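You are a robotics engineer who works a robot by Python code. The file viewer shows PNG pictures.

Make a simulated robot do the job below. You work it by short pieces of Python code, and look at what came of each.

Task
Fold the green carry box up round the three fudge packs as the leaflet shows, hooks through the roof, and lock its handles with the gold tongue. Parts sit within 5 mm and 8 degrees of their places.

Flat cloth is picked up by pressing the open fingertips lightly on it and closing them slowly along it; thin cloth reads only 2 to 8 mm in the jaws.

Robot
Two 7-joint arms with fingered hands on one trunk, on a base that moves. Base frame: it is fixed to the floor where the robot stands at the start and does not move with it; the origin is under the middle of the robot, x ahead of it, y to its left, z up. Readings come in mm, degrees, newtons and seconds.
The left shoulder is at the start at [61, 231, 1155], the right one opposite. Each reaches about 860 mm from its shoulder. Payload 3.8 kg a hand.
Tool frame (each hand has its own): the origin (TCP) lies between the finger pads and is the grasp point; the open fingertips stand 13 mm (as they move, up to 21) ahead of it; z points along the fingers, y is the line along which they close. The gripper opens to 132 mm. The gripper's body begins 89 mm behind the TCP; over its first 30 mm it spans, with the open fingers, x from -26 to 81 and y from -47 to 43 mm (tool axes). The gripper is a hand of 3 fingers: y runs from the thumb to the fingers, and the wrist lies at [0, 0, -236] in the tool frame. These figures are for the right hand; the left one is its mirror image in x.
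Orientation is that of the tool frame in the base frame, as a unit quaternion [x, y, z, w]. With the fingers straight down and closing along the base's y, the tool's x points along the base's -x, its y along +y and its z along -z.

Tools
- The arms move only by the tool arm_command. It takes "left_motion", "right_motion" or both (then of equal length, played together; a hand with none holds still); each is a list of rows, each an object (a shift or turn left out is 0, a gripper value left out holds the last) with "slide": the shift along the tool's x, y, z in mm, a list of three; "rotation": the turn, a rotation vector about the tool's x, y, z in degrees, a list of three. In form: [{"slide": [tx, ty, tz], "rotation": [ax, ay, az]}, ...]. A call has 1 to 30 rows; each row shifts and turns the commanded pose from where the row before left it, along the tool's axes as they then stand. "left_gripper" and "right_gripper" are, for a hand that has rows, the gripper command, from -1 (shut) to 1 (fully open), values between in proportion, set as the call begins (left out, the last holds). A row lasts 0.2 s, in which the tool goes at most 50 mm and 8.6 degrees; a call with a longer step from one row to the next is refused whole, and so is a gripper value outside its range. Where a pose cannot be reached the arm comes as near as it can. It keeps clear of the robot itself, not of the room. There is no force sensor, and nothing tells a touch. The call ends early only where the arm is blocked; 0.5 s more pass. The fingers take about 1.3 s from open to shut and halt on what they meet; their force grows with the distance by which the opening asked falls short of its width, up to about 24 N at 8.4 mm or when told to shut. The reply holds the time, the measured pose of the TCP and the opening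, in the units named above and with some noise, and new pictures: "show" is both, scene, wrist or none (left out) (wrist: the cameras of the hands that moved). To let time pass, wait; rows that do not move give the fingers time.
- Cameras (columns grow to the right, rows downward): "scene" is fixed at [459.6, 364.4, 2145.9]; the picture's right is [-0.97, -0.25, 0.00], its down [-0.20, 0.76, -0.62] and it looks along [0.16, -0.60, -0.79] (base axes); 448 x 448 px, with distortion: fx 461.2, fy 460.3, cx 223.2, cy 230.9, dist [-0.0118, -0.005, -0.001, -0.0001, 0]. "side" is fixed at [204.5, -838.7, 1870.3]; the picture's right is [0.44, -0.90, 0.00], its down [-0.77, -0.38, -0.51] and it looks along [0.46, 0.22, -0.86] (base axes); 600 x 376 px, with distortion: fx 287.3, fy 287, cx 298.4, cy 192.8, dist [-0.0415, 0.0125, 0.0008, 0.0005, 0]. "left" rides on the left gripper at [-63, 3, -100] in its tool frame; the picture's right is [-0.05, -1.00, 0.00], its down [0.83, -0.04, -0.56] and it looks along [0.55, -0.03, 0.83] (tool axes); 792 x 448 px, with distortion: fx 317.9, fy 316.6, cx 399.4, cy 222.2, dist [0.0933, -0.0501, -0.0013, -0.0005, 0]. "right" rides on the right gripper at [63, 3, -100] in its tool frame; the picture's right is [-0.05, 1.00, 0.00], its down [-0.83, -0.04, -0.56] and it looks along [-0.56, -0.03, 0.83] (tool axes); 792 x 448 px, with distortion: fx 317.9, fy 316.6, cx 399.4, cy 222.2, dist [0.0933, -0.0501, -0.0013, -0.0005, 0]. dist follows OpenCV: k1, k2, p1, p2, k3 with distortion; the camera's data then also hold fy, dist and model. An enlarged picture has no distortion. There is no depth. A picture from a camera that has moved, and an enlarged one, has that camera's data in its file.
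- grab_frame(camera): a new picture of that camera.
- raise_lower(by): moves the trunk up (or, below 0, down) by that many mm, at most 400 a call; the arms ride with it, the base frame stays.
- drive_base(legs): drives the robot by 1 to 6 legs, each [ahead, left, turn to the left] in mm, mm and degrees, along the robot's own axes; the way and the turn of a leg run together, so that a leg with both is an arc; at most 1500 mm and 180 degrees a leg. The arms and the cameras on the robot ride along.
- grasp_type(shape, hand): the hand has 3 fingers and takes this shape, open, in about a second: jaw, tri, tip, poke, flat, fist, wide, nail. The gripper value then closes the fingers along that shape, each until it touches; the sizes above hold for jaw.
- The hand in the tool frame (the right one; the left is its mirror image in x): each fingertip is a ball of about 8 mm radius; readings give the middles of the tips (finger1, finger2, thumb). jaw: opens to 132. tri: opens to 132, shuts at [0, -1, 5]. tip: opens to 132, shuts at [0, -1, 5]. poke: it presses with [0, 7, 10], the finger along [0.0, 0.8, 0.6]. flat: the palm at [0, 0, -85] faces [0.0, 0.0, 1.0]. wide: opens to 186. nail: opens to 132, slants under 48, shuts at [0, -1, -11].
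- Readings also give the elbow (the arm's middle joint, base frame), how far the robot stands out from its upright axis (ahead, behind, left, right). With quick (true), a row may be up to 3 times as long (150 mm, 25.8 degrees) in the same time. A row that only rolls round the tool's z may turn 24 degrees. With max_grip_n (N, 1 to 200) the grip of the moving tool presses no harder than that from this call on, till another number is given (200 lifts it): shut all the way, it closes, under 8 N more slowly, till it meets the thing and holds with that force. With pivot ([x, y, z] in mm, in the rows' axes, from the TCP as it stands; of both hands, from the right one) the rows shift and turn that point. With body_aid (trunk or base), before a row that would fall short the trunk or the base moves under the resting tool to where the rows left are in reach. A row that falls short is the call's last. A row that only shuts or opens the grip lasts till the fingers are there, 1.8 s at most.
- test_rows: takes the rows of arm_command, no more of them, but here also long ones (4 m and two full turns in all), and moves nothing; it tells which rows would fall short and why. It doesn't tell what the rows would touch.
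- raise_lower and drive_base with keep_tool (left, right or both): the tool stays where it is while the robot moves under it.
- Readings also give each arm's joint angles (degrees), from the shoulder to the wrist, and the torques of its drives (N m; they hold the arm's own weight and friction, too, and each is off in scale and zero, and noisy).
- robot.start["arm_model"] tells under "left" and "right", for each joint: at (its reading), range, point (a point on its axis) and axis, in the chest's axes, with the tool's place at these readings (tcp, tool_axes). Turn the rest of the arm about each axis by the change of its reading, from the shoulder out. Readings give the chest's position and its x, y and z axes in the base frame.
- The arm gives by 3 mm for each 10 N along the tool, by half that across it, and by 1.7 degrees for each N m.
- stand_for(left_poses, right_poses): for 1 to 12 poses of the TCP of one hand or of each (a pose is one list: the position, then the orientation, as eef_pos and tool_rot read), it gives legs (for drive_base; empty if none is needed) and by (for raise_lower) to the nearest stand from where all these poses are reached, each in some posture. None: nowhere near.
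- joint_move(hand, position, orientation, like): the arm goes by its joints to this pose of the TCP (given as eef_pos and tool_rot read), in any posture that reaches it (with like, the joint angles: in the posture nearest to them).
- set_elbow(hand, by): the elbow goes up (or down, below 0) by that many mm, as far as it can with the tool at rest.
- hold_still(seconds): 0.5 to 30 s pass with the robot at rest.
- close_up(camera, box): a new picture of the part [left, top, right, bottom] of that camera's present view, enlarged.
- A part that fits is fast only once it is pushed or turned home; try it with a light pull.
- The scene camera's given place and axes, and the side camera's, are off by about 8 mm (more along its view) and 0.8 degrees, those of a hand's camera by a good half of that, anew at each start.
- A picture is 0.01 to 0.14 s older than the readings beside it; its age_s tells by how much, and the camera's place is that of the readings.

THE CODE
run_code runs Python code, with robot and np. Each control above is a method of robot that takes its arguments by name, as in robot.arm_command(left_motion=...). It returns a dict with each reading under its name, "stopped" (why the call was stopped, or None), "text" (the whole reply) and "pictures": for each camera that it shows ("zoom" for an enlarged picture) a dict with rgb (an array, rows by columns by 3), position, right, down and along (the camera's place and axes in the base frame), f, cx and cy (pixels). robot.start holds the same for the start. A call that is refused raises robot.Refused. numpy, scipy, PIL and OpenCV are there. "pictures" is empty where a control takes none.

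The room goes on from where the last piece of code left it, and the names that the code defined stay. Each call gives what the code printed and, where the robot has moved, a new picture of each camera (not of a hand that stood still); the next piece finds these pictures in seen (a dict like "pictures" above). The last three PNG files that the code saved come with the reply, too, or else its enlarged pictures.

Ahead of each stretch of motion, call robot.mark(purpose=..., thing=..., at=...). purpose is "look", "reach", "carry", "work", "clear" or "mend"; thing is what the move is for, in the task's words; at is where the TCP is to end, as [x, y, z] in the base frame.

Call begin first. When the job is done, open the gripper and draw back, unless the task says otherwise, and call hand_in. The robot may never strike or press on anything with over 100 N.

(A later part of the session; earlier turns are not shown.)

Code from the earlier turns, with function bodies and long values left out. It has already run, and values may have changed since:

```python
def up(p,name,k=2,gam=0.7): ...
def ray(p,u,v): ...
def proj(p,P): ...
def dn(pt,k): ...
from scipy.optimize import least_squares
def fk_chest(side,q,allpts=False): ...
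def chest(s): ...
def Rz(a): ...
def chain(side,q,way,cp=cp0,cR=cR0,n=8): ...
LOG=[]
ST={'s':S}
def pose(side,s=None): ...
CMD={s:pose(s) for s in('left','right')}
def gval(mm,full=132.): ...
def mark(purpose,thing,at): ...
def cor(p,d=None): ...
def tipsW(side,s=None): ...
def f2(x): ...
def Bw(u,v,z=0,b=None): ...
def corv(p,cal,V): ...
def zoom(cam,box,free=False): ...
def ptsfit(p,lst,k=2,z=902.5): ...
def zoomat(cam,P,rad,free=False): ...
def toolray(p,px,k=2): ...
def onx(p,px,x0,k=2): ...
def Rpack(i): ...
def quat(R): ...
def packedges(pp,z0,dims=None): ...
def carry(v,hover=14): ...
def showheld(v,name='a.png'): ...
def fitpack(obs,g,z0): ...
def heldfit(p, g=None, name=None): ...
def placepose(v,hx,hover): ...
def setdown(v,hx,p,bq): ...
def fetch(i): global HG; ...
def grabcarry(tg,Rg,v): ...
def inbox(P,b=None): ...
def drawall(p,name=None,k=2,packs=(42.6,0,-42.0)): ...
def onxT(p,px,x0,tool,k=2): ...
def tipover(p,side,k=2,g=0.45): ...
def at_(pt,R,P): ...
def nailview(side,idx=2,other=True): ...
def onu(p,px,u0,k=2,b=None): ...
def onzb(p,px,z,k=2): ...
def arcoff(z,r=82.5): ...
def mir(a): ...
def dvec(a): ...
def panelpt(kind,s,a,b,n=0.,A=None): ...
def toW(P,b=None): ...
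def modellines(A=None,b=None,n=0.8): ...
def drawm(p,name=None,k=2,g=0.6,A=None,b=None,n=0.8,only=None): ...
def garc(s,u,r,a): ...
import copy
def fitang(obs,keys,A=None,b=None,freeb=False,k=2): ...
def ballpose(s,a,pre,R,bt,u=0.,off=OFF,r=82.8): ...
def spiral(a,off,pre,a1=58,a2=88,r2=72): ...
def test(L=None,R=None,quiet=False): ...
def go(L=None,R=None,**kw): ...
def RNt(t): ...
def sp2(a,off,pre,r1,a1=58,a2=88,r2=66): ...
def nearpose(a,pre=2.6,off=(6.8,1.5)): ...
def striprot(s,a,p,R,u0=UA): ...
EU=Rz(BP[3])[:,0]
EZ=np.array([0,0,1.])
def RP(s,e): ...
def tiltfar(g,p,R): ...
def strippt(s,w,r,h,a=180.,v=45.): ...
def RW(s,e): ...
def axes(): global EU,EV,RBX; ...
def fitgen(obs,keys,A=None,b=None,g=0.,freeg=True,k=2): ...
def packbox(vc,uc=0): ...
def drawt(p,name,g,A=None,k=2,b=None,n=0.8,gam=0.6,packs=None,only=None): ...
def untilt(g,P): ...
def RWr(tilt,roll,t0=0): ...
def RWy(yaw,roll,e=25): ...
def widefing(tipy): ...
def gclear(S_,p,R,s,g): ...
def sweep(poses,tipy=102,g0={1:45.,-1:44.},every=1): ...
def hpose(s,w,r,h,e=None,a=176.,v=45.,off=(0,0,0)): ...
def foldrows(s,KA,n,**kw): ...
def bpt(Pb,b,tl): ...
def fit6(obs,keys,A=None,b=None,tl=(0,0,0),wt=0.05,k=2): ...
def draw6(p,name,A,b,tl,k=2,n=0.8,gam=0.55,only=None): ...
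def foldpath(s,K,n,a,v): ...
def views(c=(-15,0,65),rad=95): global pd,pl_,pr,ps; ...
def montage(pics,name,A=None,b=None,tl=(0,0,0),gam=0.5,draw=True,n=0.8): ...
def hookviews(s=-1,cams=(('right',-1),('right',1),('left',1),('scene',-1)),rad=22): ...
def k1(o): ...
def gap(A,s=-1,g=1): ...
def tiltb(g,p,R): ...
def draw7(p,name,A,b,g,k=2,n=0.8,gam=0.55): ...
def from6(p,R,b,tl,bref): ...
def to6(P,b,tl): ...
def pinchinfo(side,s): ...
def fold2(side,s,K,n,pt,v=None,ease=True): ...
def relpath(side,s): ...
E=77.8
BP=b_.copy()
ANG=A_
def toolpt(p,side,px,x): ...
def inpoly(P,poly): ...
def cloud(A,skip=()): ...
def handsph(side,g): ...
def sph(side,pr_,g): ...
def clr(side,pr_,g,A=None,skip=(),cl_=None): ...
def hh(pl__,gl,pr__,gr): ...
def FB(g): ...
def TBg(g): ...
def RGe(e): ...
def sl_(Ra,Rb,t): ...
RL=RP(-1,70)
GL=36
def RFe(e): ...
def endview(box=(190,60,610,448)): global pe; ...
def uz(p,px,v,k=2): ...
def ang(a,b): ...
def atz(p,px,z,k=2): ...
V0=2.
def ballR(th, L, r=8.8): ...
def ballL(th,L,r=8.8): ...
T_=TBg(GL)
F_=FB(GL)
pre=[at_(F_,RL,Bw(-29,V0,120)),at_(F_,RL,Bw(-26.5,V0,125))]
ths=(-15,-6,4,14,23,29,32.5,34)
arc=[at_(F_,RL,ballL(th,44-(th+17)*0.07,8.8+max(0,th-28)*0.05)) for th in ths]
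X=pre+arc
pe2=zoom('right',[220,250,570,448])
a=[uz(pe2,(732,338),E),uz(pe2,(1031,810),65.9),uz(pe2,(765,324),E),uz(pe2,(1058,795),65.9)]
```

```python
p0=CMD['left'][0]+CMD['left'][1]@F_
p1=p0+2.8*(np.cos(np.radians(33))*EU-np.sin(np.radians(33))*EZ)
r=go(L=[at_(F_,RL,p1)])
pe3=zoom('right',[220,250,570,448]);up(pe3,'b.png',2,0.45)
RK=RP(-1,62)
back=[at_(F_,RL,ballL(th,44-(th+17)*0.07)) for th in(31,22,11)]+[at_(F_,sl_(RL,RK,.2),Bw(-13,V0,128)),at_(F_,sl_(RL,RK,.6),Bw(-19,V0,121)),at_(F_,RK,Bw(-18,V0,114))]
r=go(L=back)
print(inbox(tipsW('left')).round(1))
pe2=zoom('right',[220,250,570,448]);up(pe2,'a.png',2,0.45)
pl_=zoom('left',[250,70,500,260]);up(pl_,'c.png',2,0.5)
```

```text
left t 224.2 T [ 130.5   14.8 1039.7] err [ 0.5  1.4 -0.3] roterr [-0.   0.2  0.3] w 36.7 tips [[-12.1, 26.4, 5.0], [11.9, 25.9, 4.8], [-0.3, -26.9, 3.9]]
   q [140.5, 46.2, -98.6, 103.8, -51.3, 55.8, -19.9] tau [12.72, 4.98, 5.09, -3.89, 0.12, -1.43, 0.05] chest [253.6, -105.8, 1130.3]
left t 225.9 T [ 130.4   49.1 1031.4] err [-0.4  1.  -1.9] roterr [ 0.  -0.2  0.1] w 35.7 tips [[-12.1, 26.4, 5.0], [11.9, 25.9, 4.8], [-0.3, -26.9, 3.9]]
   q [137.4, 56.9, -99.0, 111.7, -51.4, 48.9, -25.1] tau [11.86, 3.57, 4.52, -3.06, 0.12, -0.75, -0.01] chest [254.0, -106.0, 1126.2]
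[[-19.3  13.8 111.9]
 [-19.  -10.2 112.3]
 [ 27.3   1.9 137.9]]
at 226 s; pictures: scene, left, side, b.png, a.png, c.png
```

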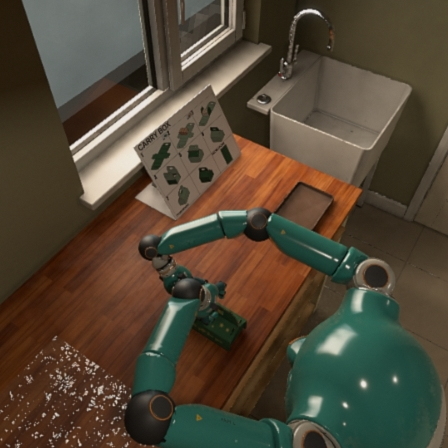

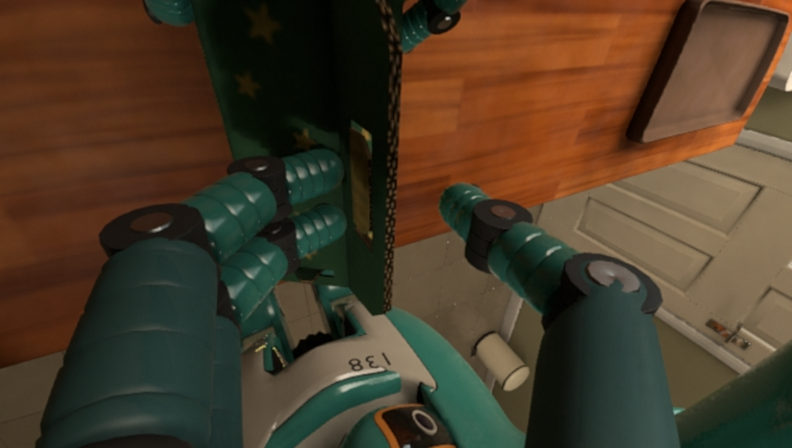

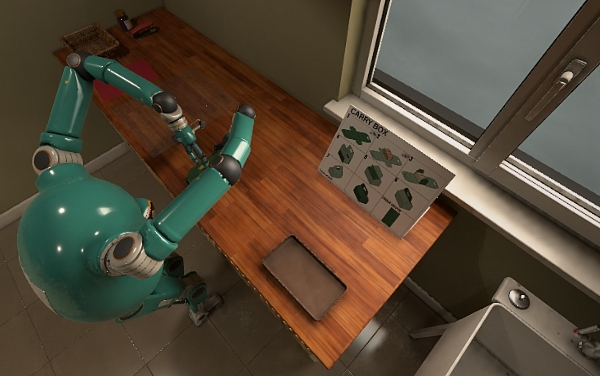

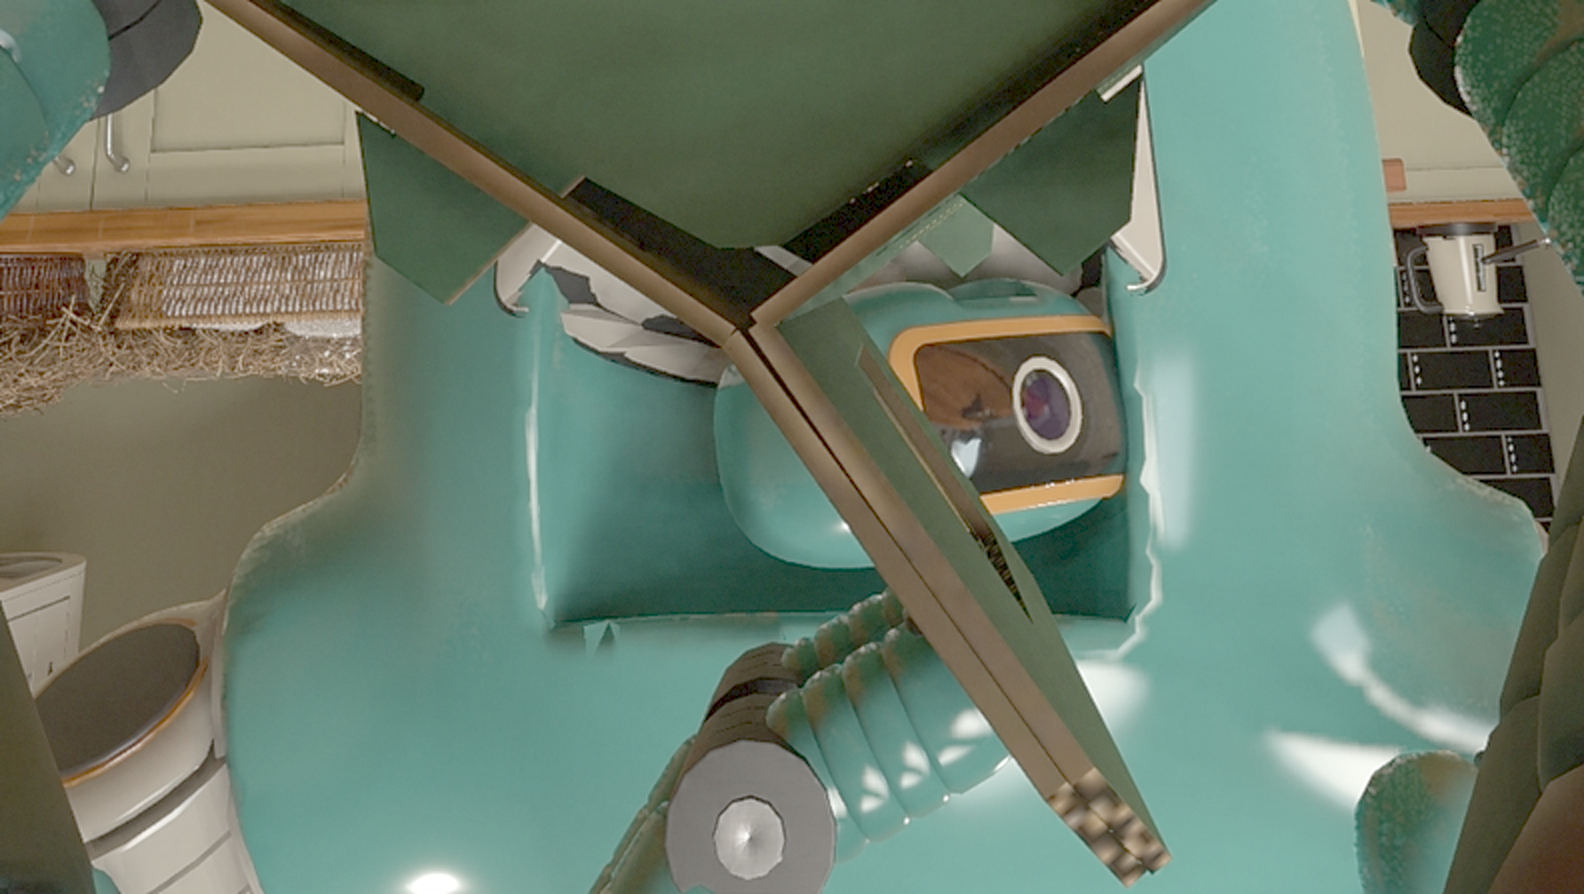

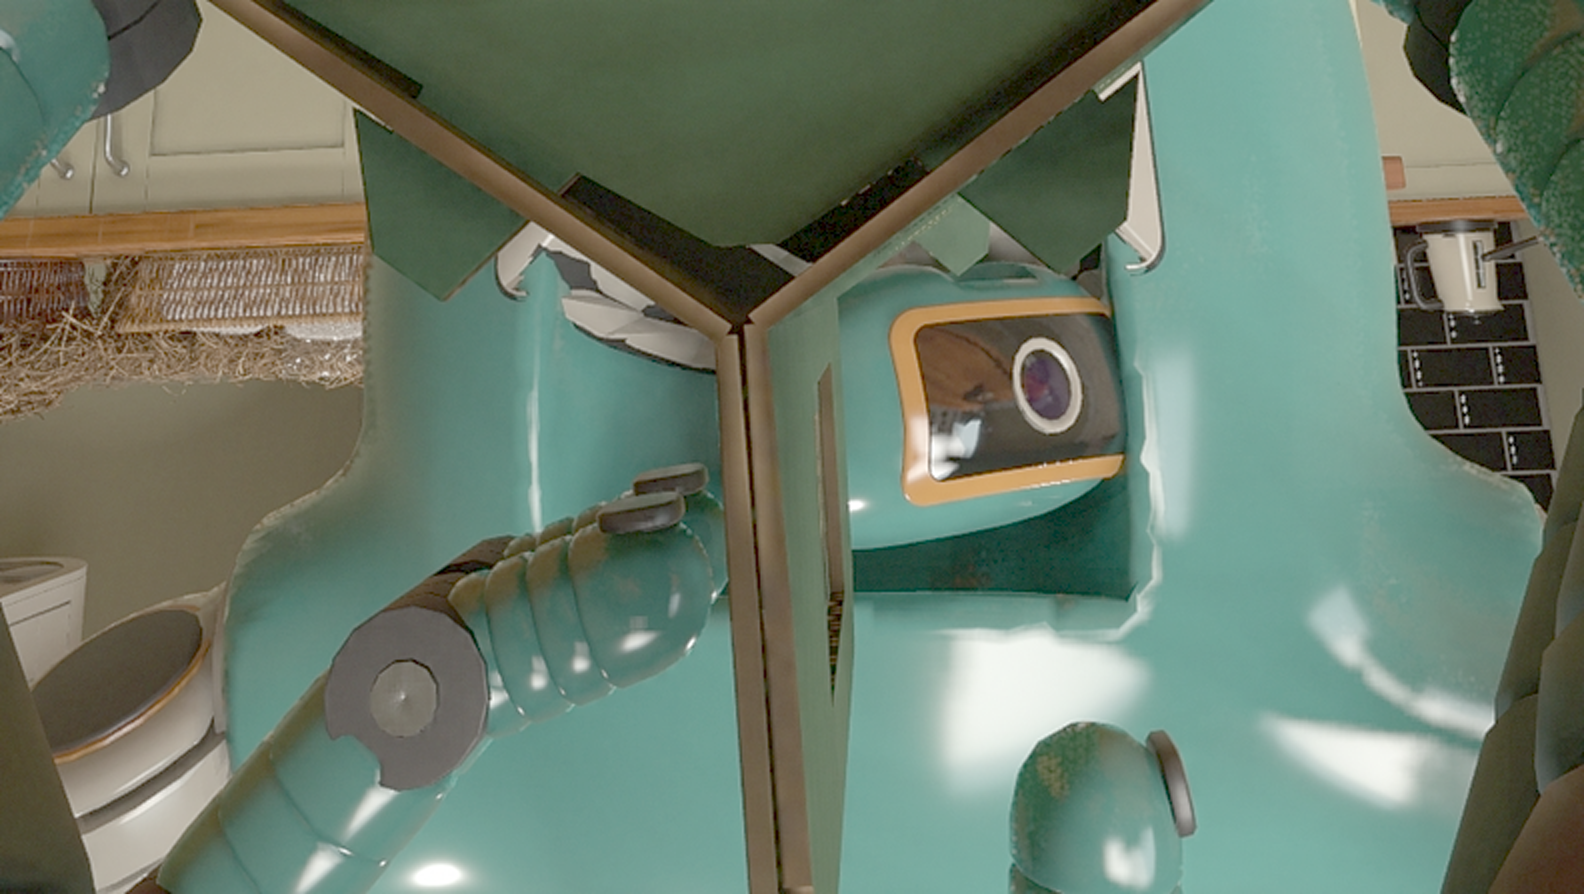

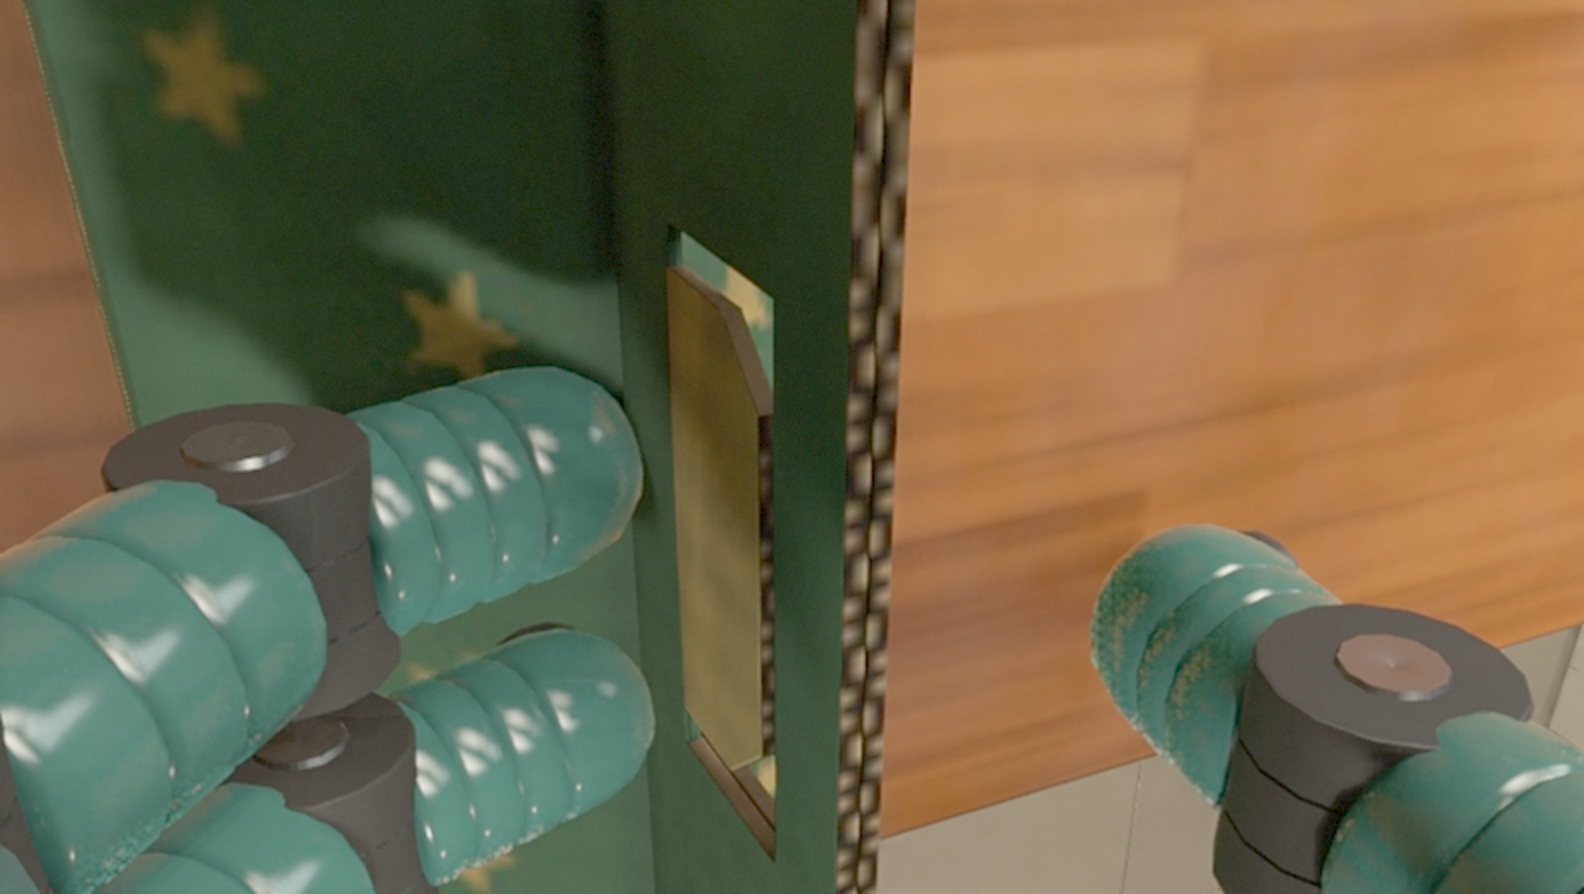

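```python
a=[uz(pe3,(733,338),E),uz(pe3,(1058,792),65.9)];print('flex',ang(*a))
a=[uz(pe2,(727,334),E),uz(pe2,(764,888),65.9),uz(pe2,(757,322),E),uz(pe2,(795,882),65.9)]
print(np.round(a,1),'left',ang(a[0],a[1]),'right',ang(a[2],a[3]))
print('ball by right cam',uz(pe2,(622,600),13.8),'nail',uz(pe2,(683,492),13.8),uz(pe2,(600,505),13.8),'DIP',uz(pe2,(403,697),23.3),'thumb',uz(pe2,(1097,808),2))
print('right hole by right cam',uz(pe2,(820,380),28),uz(pe2,(833,697),28))
def atu(p,px,u,k=2):
    o,d=ray(cor(p),*dn(px,k));o=inbox(o);d=d@Rz(BP[3]);return (o+d*(u-o[0])/d[0]).round(1)
oh=[(pl_,(669,226),'handle',-1,165.4,26.1,-.8),(pl_,(773,298),'handle',-1,187.5,26.1,-.8),(pl_,(690,743),'handle',-1,165.4,-26.1,-.8),(pl_,(775,857),'handle',-1,187.5,-26.1,-.8),(pl_,(759,416),'tongue',-1,184.5,16.3,-.8),(pl_,(761,760),'tongue',-1,184.5,-16.3,-.8)]
A3=copy.deepcopy(ANG);A3['w']={1:90,-1:90};A3['r']={1:146,-1:146};A3['h']={1:90,-1:90};A3['t']=0
def fitoff(obs,A):
    def f(x): return np.concatenate([(proj(cor(p),toW(panelpt(k_,s,a_,b_,n_,A)[0]+x))-dn(px,2)) for p,px,k_,s,a_,b_,n_ in obs])
    s_=least_squares(f,np.zeros(3));return s_.x.round(1),np.abs(s_.fun).max().round(1)
print('offset by left cam',fitoff(oh,A3),'model hinge',panelpt('handle',-1,165.4,0,0,A3).round(1))
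c=cor(pl_)
for px,x in(((540,470),-12),((563,718),12)): print('ball by left cam',inbox(pose('left')[0]+pose('left')[1]@toolpt(c,'left',px,x)).round(1),toolpt(c,'left',px,x))
```

```text
flex 33.6
[[ -2.6  87.5]
 [ -2.2 122.5]
 [ -0.7  86.8]
 [ -0.2 122.2]] left 0.6 right 0.8
ball by right cam [-20.16 114.78] nail [-13.79 104.84] [-22.38 105.78] DIP [-39.37 120.68] thumb [ 27.26 138.3 ]
right hole by right cam [ 1.29 93.58] [  1.33 120.74]
offset by left cam (array([-0.3, -0. , -3.3]), np.float64(3.3)) model hinge [[ -1.1   0.  100.4]]
ball by left cam [-19.2  13.6 114. ] [-12.   25.3   3.3]
ball by left cam [-18.6 -10.3 111.8] [12.  25.8  5.4]
at 226 s; pictures: none, as the robot has not moved
```

```python
V0=1.9
pk=[(-13,113.6),(-8,112.8),(-3,111.6),(1.5,110.3),(5.5,108.9),(8.5,107.8),(9.5,107.4)]
X=[at_(F_,RK,Bw(u,V0,z)) for u,z in pk]
mark('work','gold tongue',X[-1][0])
r=go(L=X)
print(inbox(tipsW('left')).round(1))
pe2=zoom('right',[280,270,560,428]);up(pe2,'a.png',2,0.45)
pl_=zoom('left',[200,70,450,260]);up(pl_,'c.png',2,0.5)
```

```text
left t 227.6 T [ 131.    24.5 1027.3] err [0.9 3.8 0.6] roterr [ 0.2 -0.2  0.3] w 36.9 tips [[-12.7, 26.9, 5.0], [11.3, 27.8, 4.5], [-0.3, -26.9, 3.9]]
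   q [137.6, 52.4, -98.8, 109.6, -52.3, 47.6, -22.3] tau [11.66, 1.38, 5.19, -2.08, 0.42, -1.93, -0.03] chest [253.9, -105.5, 1126.2]
[[  4.8  15.4 107.7]
 [  3.9  -8.6 107.6]
 [ 51.9   3.2 133.7]]
at 228 s; pictures: scene, left, side, a.png, c.png
```

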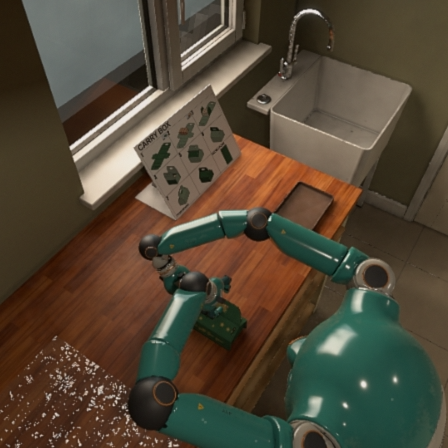

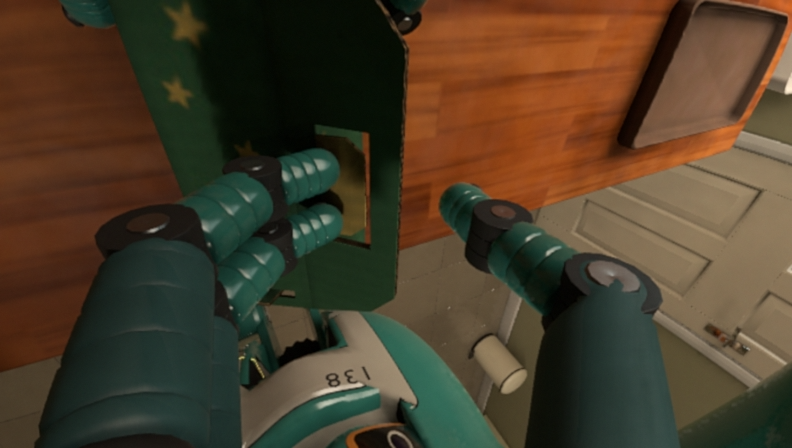

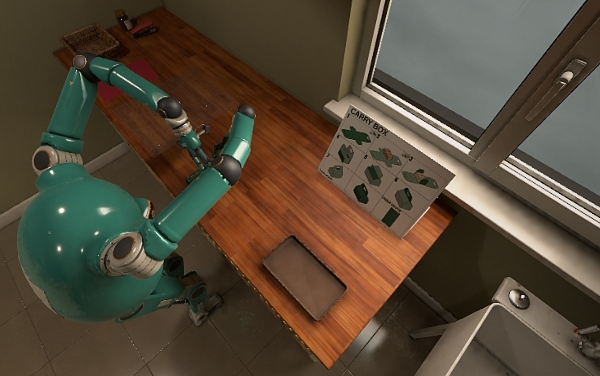

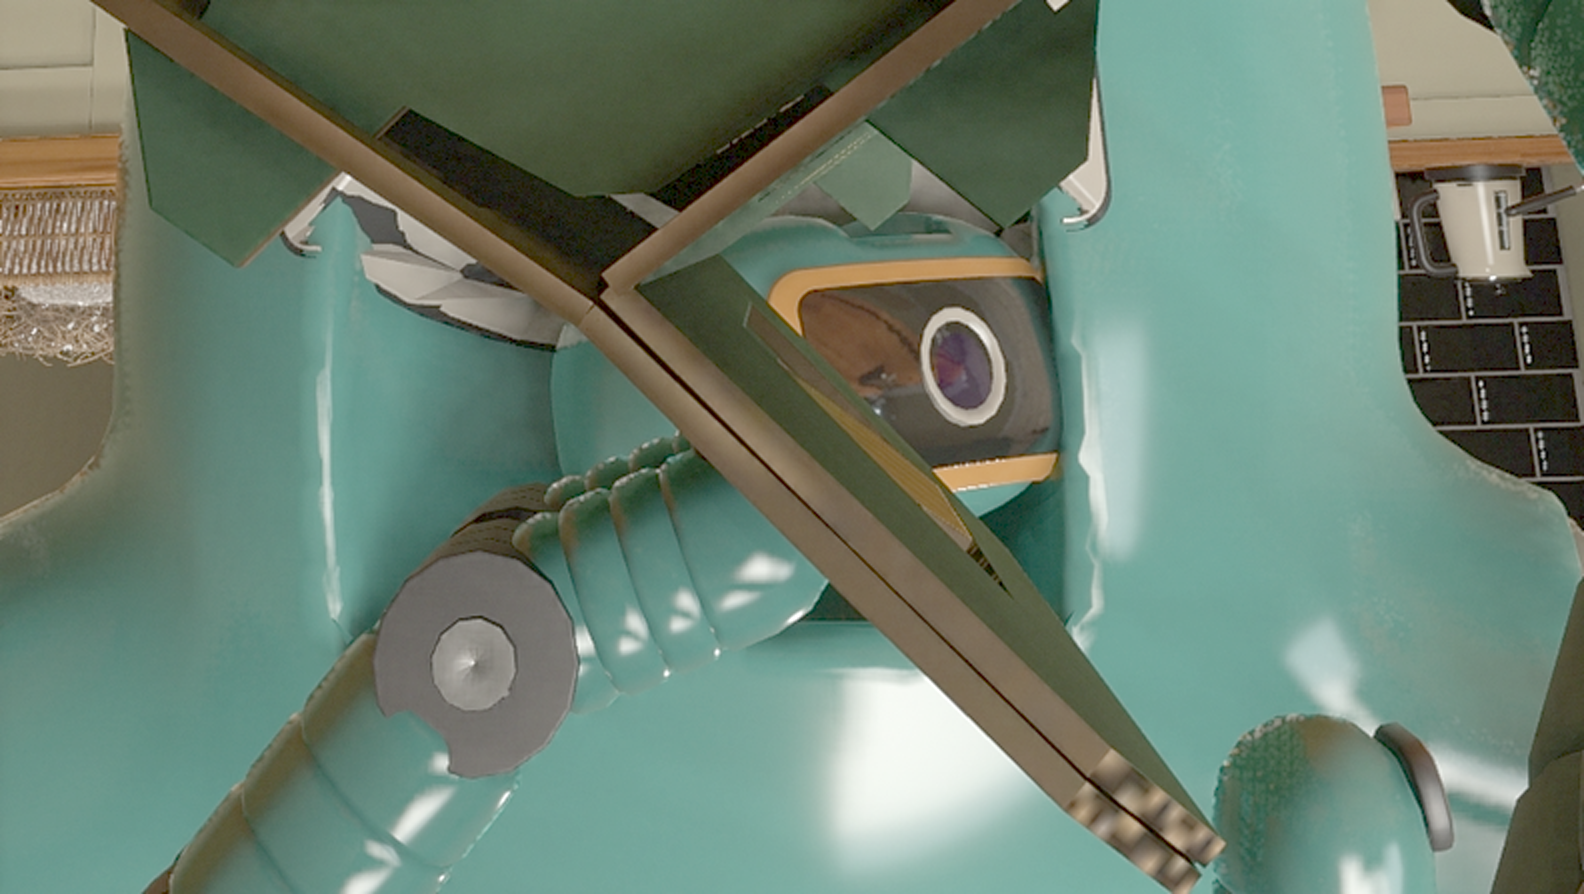

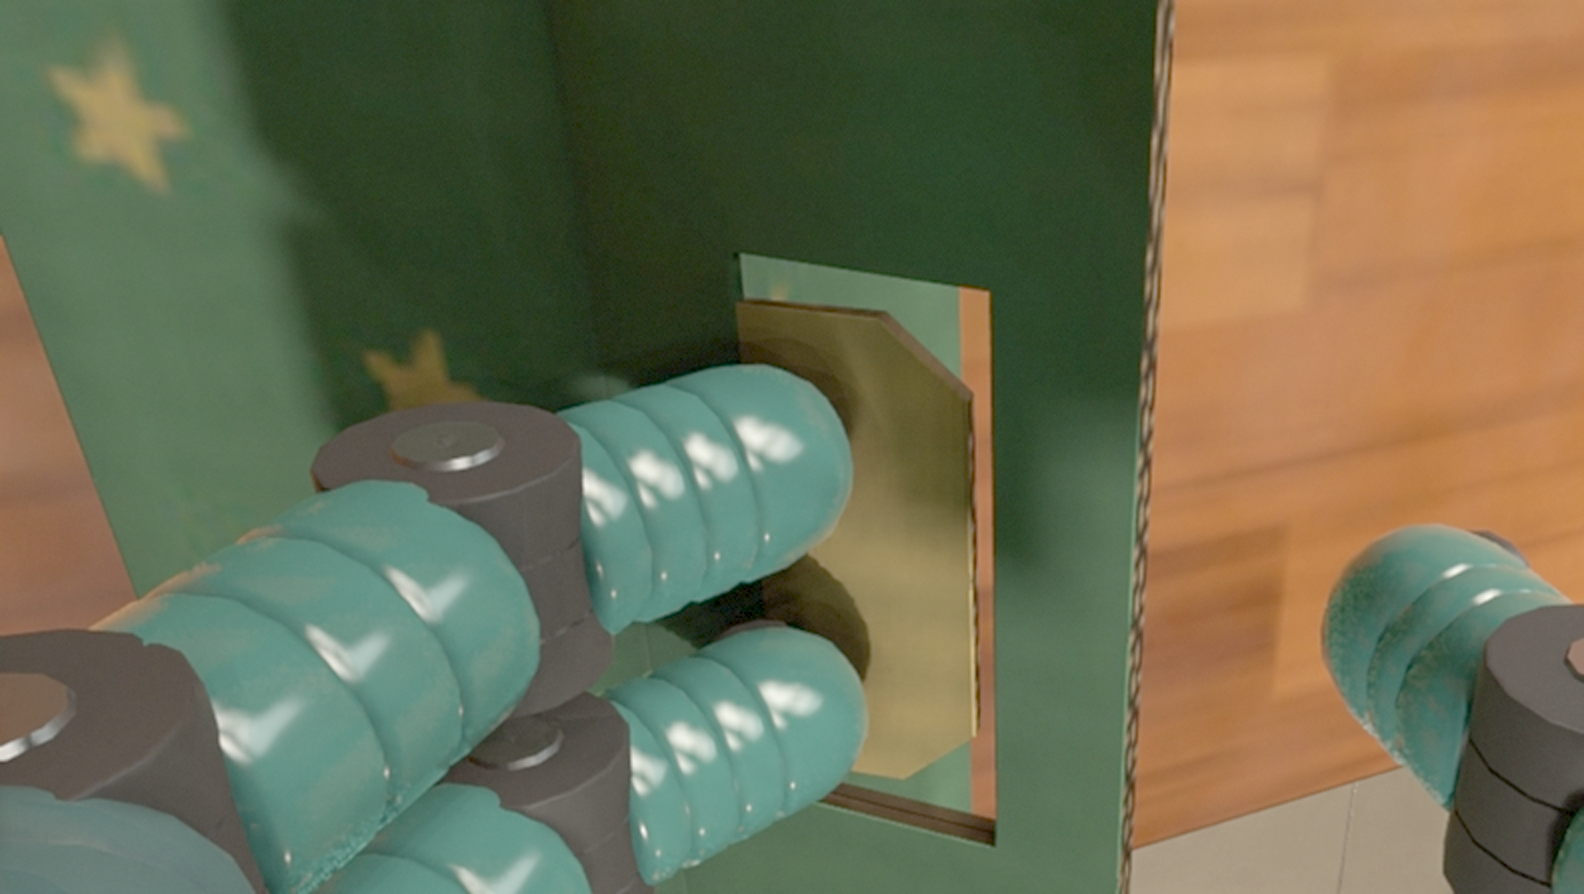

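```python
a=[uz(pe2,(590,312),E),uz(pe2,(1078,800),65.9),uz(pe2,(618,283),E),uz(pe2,(1103,765),65.9)]
print(np.round(a,1),'left',ang(a[0],a[1]),'right',ang(a[2],a[3]))
print('DIP',uz(pe2,(473,663),24.9),'thumb',uz(pe2,(1322,822),3.2),'tongue tip',uz(pe2,(975,535),18.3),uz(pe2,(945,490),24.3))
oh=[(pl_,(739,253),'handle',-1,165.4,26.1,-.8),(pl_,(990,290),'handle',-1,187.5,26.1,-.8),(pl_,(996,845),'handle',-1,187.5,-26.1,-.8),(pl_,(738,305),'tongue',-1,165.4,22.3,-.8),(pl_,(880,318),'tongue',-1,178.5,22.3,-.8),(pl_,(968,402),'tongue',-1,184.5,16.3,-.8),(pl_,(975,737),'tongue',-1,184.5,-16.3,-.8),(pl_,(903,778),'tongue',-1,178.5,-22.3,-.8)]
def fit_t(obs,h,t0=0,fixh=False):
    A=copy.deepcopy(A3)
    def f(x):
        A['h'][-1]=x[3];A['t']=x[4]
        return np.r_[np.concatenate([(proj(cor(p),toW(panelpt(k_,s,a_,b_,n_,A)[0]+x[:3]))-dn(px,2)) for p,px,k_,s,a_,b_,n_ in obs]),(x[3]-h)*(3 if fixh else .01)]
    s_=least_squares(f,[0,0,0,h,t0]);return s_.x.round(1),np.abs(s_.fun).max().round(1)
print(fit_t(oh,135),fit_t(oh,90+ang(a[0],a[1]),0,True))
for l in LOG[-8:]: print(l['time_s'],l['left_joint torques'],l['left_joint angles'])
```

```text
[[ -1.6  88.4]
 [ 23.  114.6]
 [ -0.1  87.1]
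 [ 24.4 112.9]] left 43.2 right 43.5
DIP [-15.51 115.51] thumb [ 52.13 133.79] tongue tip [ 23.5  108.63] [ 20.82 104.46]
(array([  1.1,   0.3,  -2.6, 133.5,   5. ]), np.float64(5.9)) (array([  1.1,   0.3,  -2.7, 133.3,   5.1]), np.float64(6.0))
216.0 [12.46, 4.65, 4.75, -3.67, 0.15, -0.48, -0.05] [142.2, 53.5, -98.8, 107.2, -49.6, 58.5, -23.0]
216.7 [12.05, 4.02, 4.44, -3.26, 0.14, -0.53, 0.0] [142.2, 53.5, -98.8, 107.2, -49.6, 58.5, -23.0]
219.4 [10.79, 4.28, 3.6, -2.46, -0.22, 0.32, 0.03] [138.0, 59.8, -102.6, 113.1, -54.1, 54.7, -26.2]
221.3 [13.0, 4.31, 4.76, -3.08, 0.14, -0.5, -0.02] [139.6, 52.8, -100.7, 108.6, -52.2, 55.1, -22.8]
223.6 [12.47, 3.95, 4.86, -3.21, 0.28, -1.14, 0.02] [140.6, 46.7, -98.6, 104.1, -51.2, 55.8, -20.0]
224.2 [12.72, 4.98, 5.09, -3.89, 0.12, -1.43, 0.05] [140.5, 46.2, -98.6, 103.8, -51.3, 55.8, -19.9]
225.9 [11.86, 3.57, 4.52, -3.06, 0.12, -0.75, -0.01] [137.4, 56.9, -99.0, 111.7, -51.4, 48.9, -25.1]
227.6 [11.66, 1.38, 5.19, -2.08, 0.42, -1.93, -0.03] [137.6, 52.4, -98.8, 109.6, -52.3, 47.6, -22.3]
at 228 s; pictures: none, as the robot has not moved
```

```python
def force(l,l0,pt):
    cp,cR=chest(l);t,Rt,P,A=fk_chest('left',l['left_joint angles'],True);x=t+Rt@pt
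    J=np.array([np.cross(A[i],x-P[i]) for i in range(7)])/1000
    w=np.array([1/.5,1/.5,1/.4,1/.4,1/.15,1/.12,1/.05])
    d=np.array(l['left_joint torques'])-np.array(l0)
    F=np.linalg.lstsq(J*w[:,None],d*w,rcond=None)[0]
    return ((cR@F)@Rz(BP[3])).round(1)
f0=np.mean([LOG[i]['left_joint torques'] for i in(-8,-7,-5)],0)
print('flex left',force(LOG[-6],f0,T_),'flex right',force(LOG[-4],f0,F_),force(LOG[-3],f0,F_),'poke',force(LOG[-1],LOG[-2]['left_joint torques'],F_))
cp,cR=chest(ST['s'])
chain('left',ST['s']['left_joint angles'],[(str(e),*at_(TBg(6),RP(-1,e),Bw(12,0,127))) for e in(55,45,35,25,15,45,80,90)],cp,cR)
for e in(45,25,15,85): print(e,hh(at_(TBg(6),RP(-1,e),Bw(12,0,127)),6,CMD['right'],84))
```

```text
flex left [-2.4 -0.3 -3. ] flex right [ 2.8  0.2 -1. ] [3.1 1.4 0.2] poke [ 6.8  0.  -3.4]
left 55 [128.  61. -92. 114. -55.  46. -26.] err 0.0 marg 30.0 elbow [ 646.  183. 1270.]
left 45 [119.  65. -87. 117. -53.  39. -32.] err 0.0 marg 27.0 elbow [ 651.  212. 1234.]
left 35 [109.  68. -81. 119. -49.  33. -41.] err 0.0 marg 25.0 elbow [ 651.  236. 1195.]
left 25 [ 96.  68. -73. 119. -43.  29. -52.] err 0.0 marg 25.0 elbow [ 649.  253. 1149.]
left 15 [ 82.  66. -63. 118. -37.  28. -65.] err 0.0 marg 26.0 elbow [ 642.  264. 1094.]
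left 45 [117.  65. -84. 117. -55.  41. -30.] err 0.0 marg 27.0 elbow [ 653.  213. 1226.]
left 80 [136.  46. -90. 104. -60.  71. -14.] err 0.0 marg 34.0 elbow [ 641.   97. 1300.]
left 90 [137.  40. -90.  98. -61.  81. -12.] err 0.0 marg 33.0 elbow [ 635.   58. 1303.]
45 (65.2, 'cam', 'palm')
25 (53.3, 'f_prox', 't_mid')
15 (46.6, 'f_prox', 't_dist')
85 (70.8, 'cam', 'palm')
at 228 s; pictures: none, as the robot has not moved
```

```python
X=[at_(F_,RK,Bw(u,V0,z)) for u,z in ((9.7,109.0),(10.0,110.6))]
mark('mend','gold tongue',X[-1][0])
r=go(L=X)
print(inbox(tipsW('left')).round(1),force(LOG[-1],[11.86,3.57,4.52,-3.06,0.12,-0.75,-0.01],F_))
pe2=zoom('right',[280,270,560,428]);up(pe2,'a.png',2,0.45)
pl_=zoom('left',[200,70,450,260]);up(pl_,'c.png',2,0.5)
```

```text
left t 228.7 T [ 131.    22.7 1029.8] err [ 0.9  2.5 -0.1] roterr [-0.1 -0.2  0.2] w 34.5 tips [[-12.3, 24.6, 5.8], [12.5, 23.4, 4.8], [-0.3, -26.9, 3.9]]
   q [137.6, 52.3, -98.5, 109.4, -52.0, 47.8, -22.4] tau [12.14, 3.68, 4.87, -2.52, 0.22, -1.38, 0.0] chest [253.9, -105.7, 1126.2]
[[  9.1  15.1 110.4]
 [  9.8  -9.7 111.8]
 [ 53.7   3.1 136.3]] [ 2.6  0.2 -0.2]
at 229 s; pictures: scene, side, a.png, c.png
```

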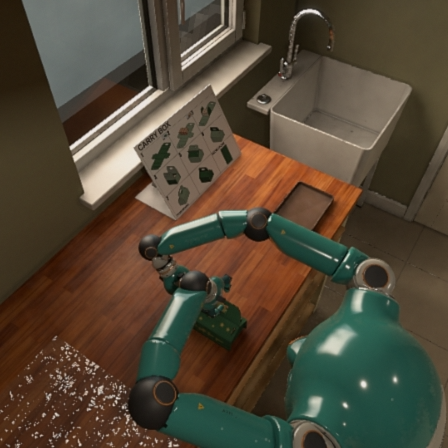

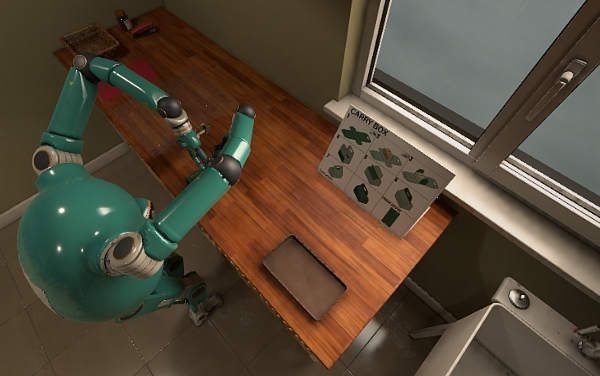

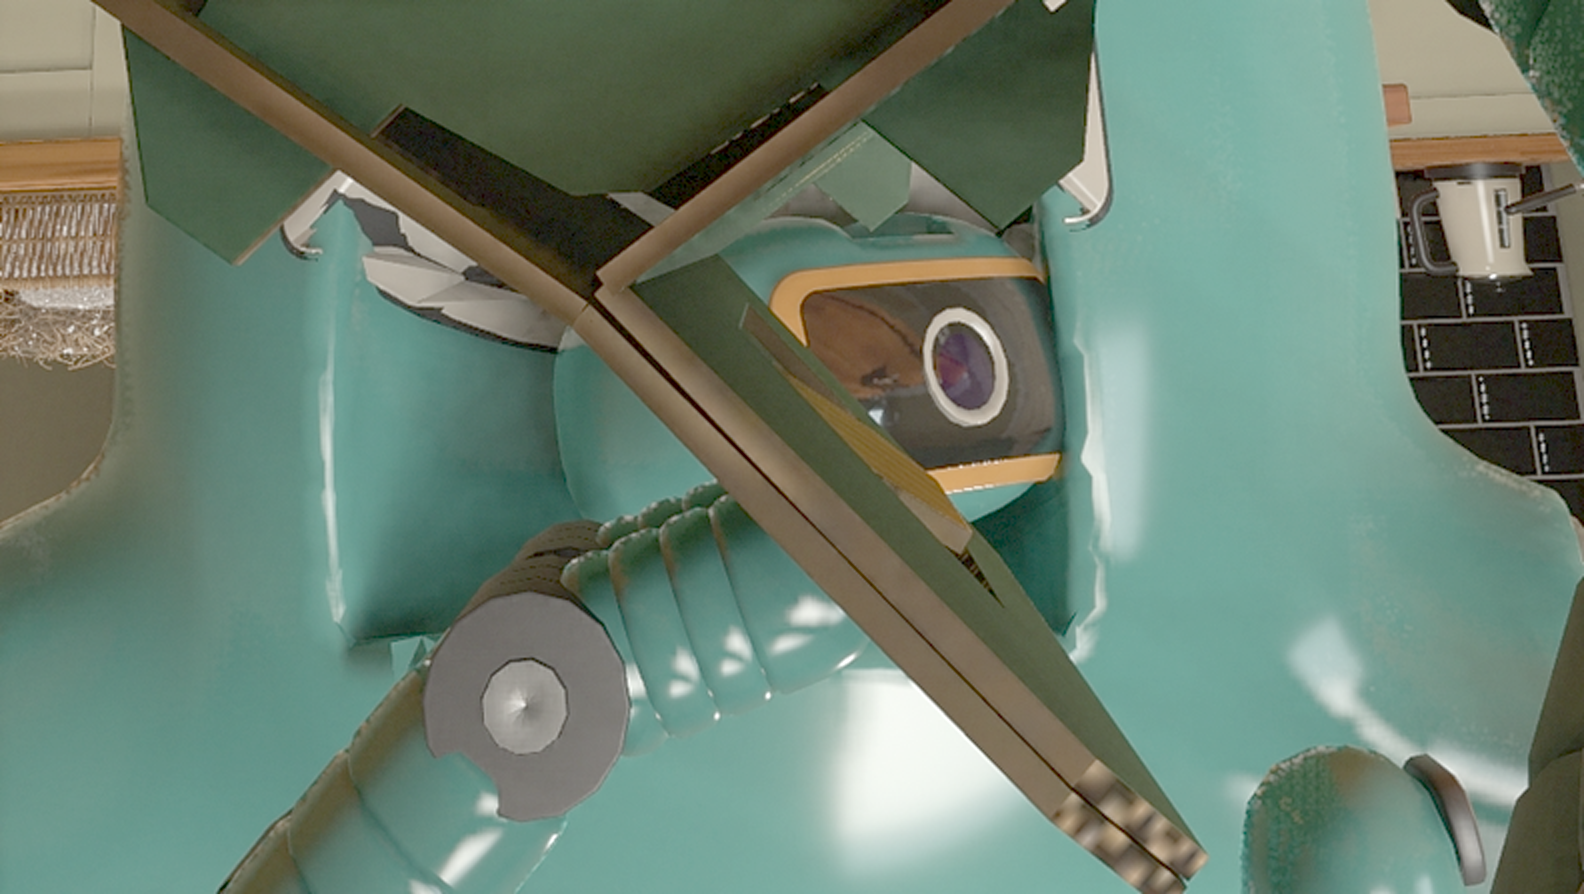

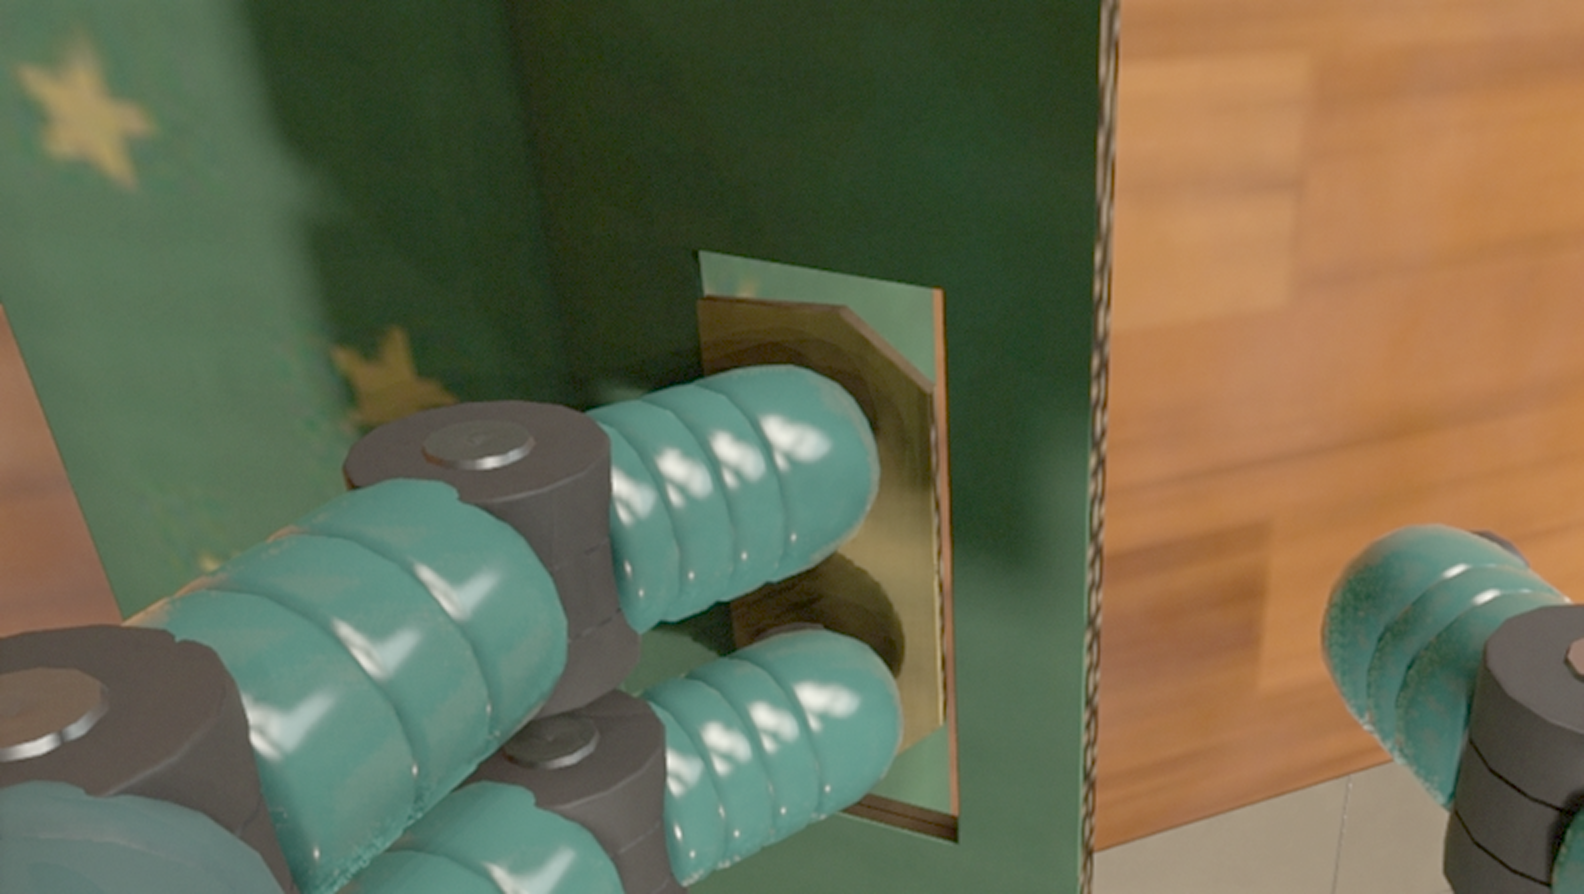

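```python
a=[uz(pe2,(583,308),E),uz(pe2,(1062,808),65.9),uz(pe2,(612,283),E),uz(pe2,(1088,773),65.9)]
print(np.round(a,1),'left',ang(a[0],a[1]),'right',ang(a[2],a[3]))
print('DIP',uz(pe2,(524,705),24.6),'thumb',uz(pe2,(1355,852),3.2),'tongue tip',uz(pe2,(965,540),18.3),uz(pe2,(930,490),24.3))
oh=[(pl_,(699,251),'handle',-1,165.4,26.1,-.8),(pl_,(944,290),'handle',-1,187.5,26.1,-.8),(pl_,(958,841),'handle',-1,187.5,-26.1,-.8),(pl_,(699,301),'tongue',-1,165.4,22.3,-.8),(pl_,(839,314),'tongue',-1,178.5,22.3,-.8),(pl_,(928,396),'tongue',-1,184.5,16.3,-.8),(pl_,(940,726),'tongue',-1,184.5,-16.3,-.8)]
print(fit_t(oh,135),fit_t(oh,90+ang(a[0],a[1]),0,True))
pz=zoomat('side',Bw(18,0,110),40);pz2=zoomat('scene',Bw(18,0,110),40);montage([pz,pz2],'a.png',draw=False)
pz3=zoom('left',[310,150,380,250]);up(pz3,'b.png',2,.45)
```

```text
[[ -2.2  88. ]
 [ 21.7 114.7]
 [ -0.7  86.8]
 [ 23.2 113.1]] left 41.7 right 42.2
DIP [-12.04 118.14] thumb [ 54.15 135.96] tongue tip [ 22.4  108.75] [ 19.4 104.2]
(array([  1.2,   0.1,  -3.1, 131.9,   7.9]), np.float64(6.8)) (array([  1.2,   0.1,  -3.1, 131.7,   8. ]), np.float64(6.8))
at 229 s; pictures: a.png, b.png
```

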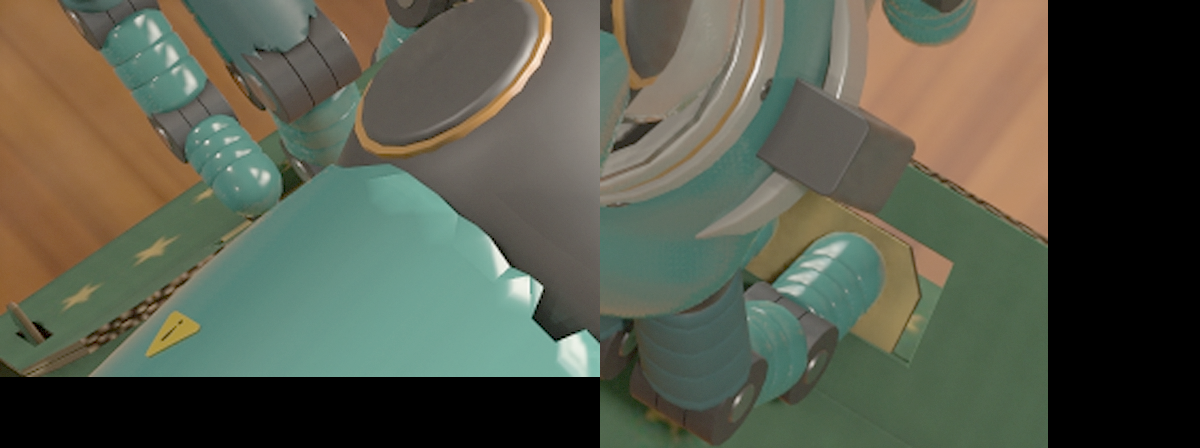

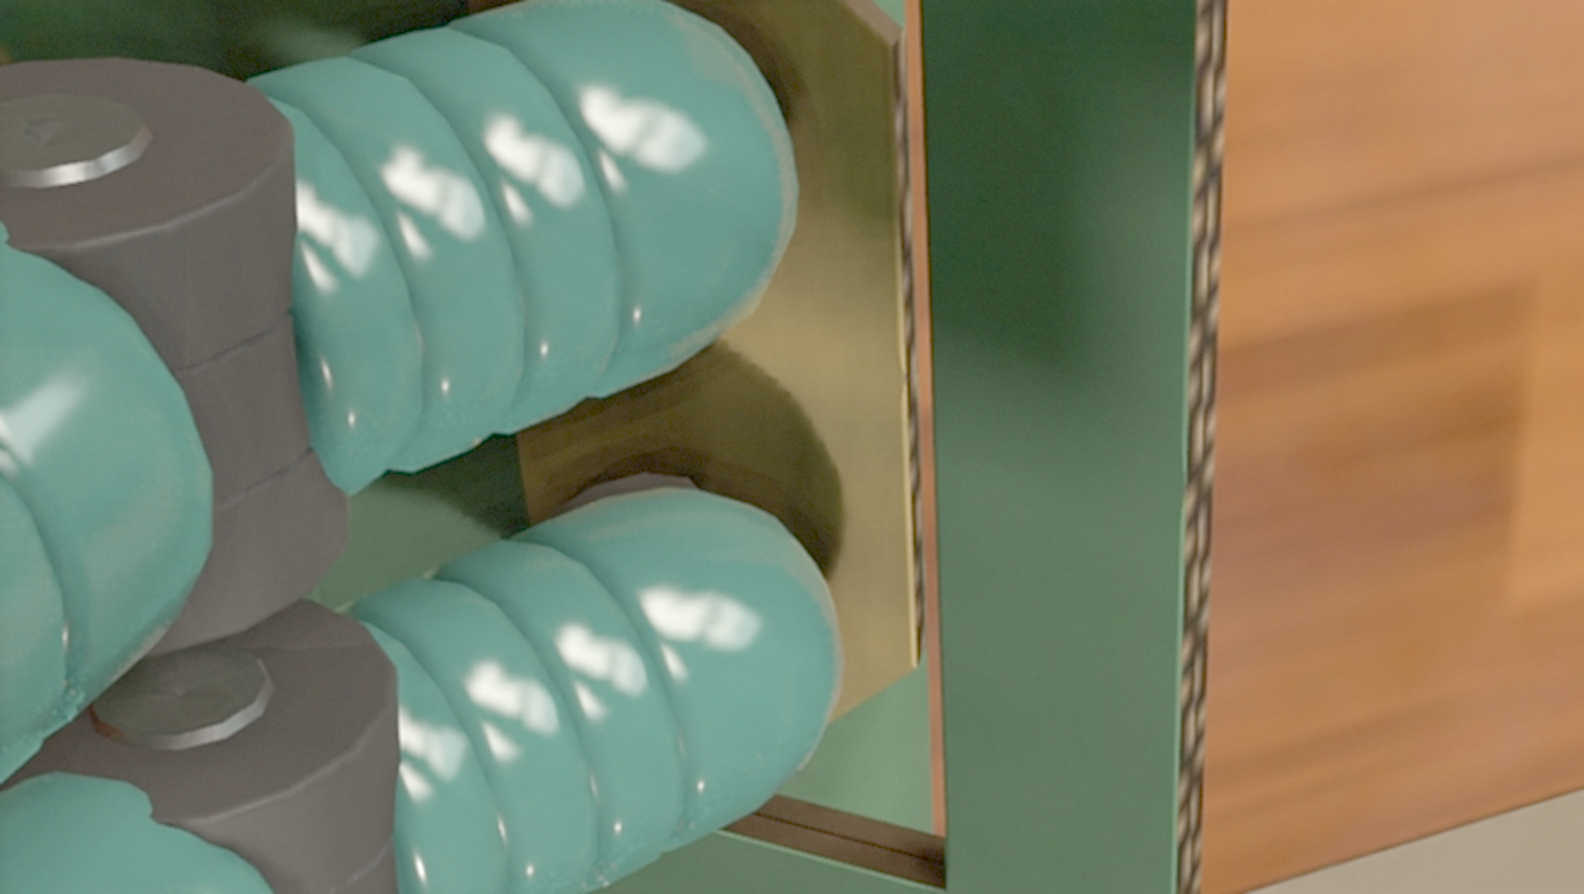

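```python
GK=7;FK=FB(5)
pA=at_(FK,RK,Bw(-4.5,V0,115))
X=[at_(F_,RK,Bw(5,V0,111.8)),at_(F_,RK,Bw(-4,V0,112)),at_(F_,RK,Bw(-13,V0,110)),pA]
print(inbox(pA[0]+RK@F_).round(1),inbox(pA[0]+RK@T_).round(1))
mark('mend','gold tongue',pA[0])
r=go(L=X,R=[CMD['right']],gr=gval(72),max_grip_n=24)
pe3=zoom('right',[280,270,560,428]);up(pe3,'b.png',2,0.45)
f0=LOG[-1]['left_joint torques']
```

```text
[-18.2   1.9 107.7] [ 28.1   1.9 133.5]
left t 230.0 T [ 131.2   48.6 1025.9] err [ 0.6  0.2 -1.1] roterr [-0.3 -0.1  0.2] w 35.7 tips [[-12.3, 25.5, 5.0], [11.9, 25.4, 5.2], [-0.3, -26.9, 3.9]]
   q [135.7, 56.6, -99.3, 111.9, -52.4, 47.7, -25.2] tau [12.05, 4.43, 4.9, -2.68, 0.16, -0.58, -0.01] chest [253.8, -106.5, 1128.0]
right t 230.0 T [191.2  48.3 948.8] err [ 1.5 -0.6  0.7] roterr [0.  0.  0.3] w 77.3 tips [[11.9, 46.2, 4.6], [-12.6, 45.7, 5.3], [-1.1, -52.4, 3.7]]
   q [117.2, 29.4, -100.8, 50.9, -36.2, 105.3, -42.2] tau [19.37, 5.12, 4.46, -1.92, 0.6, 0.51, 0.01] chest [253.8, -106.5, 1128.0]
at 230 s; pictures: scene, left, side, b.png
```

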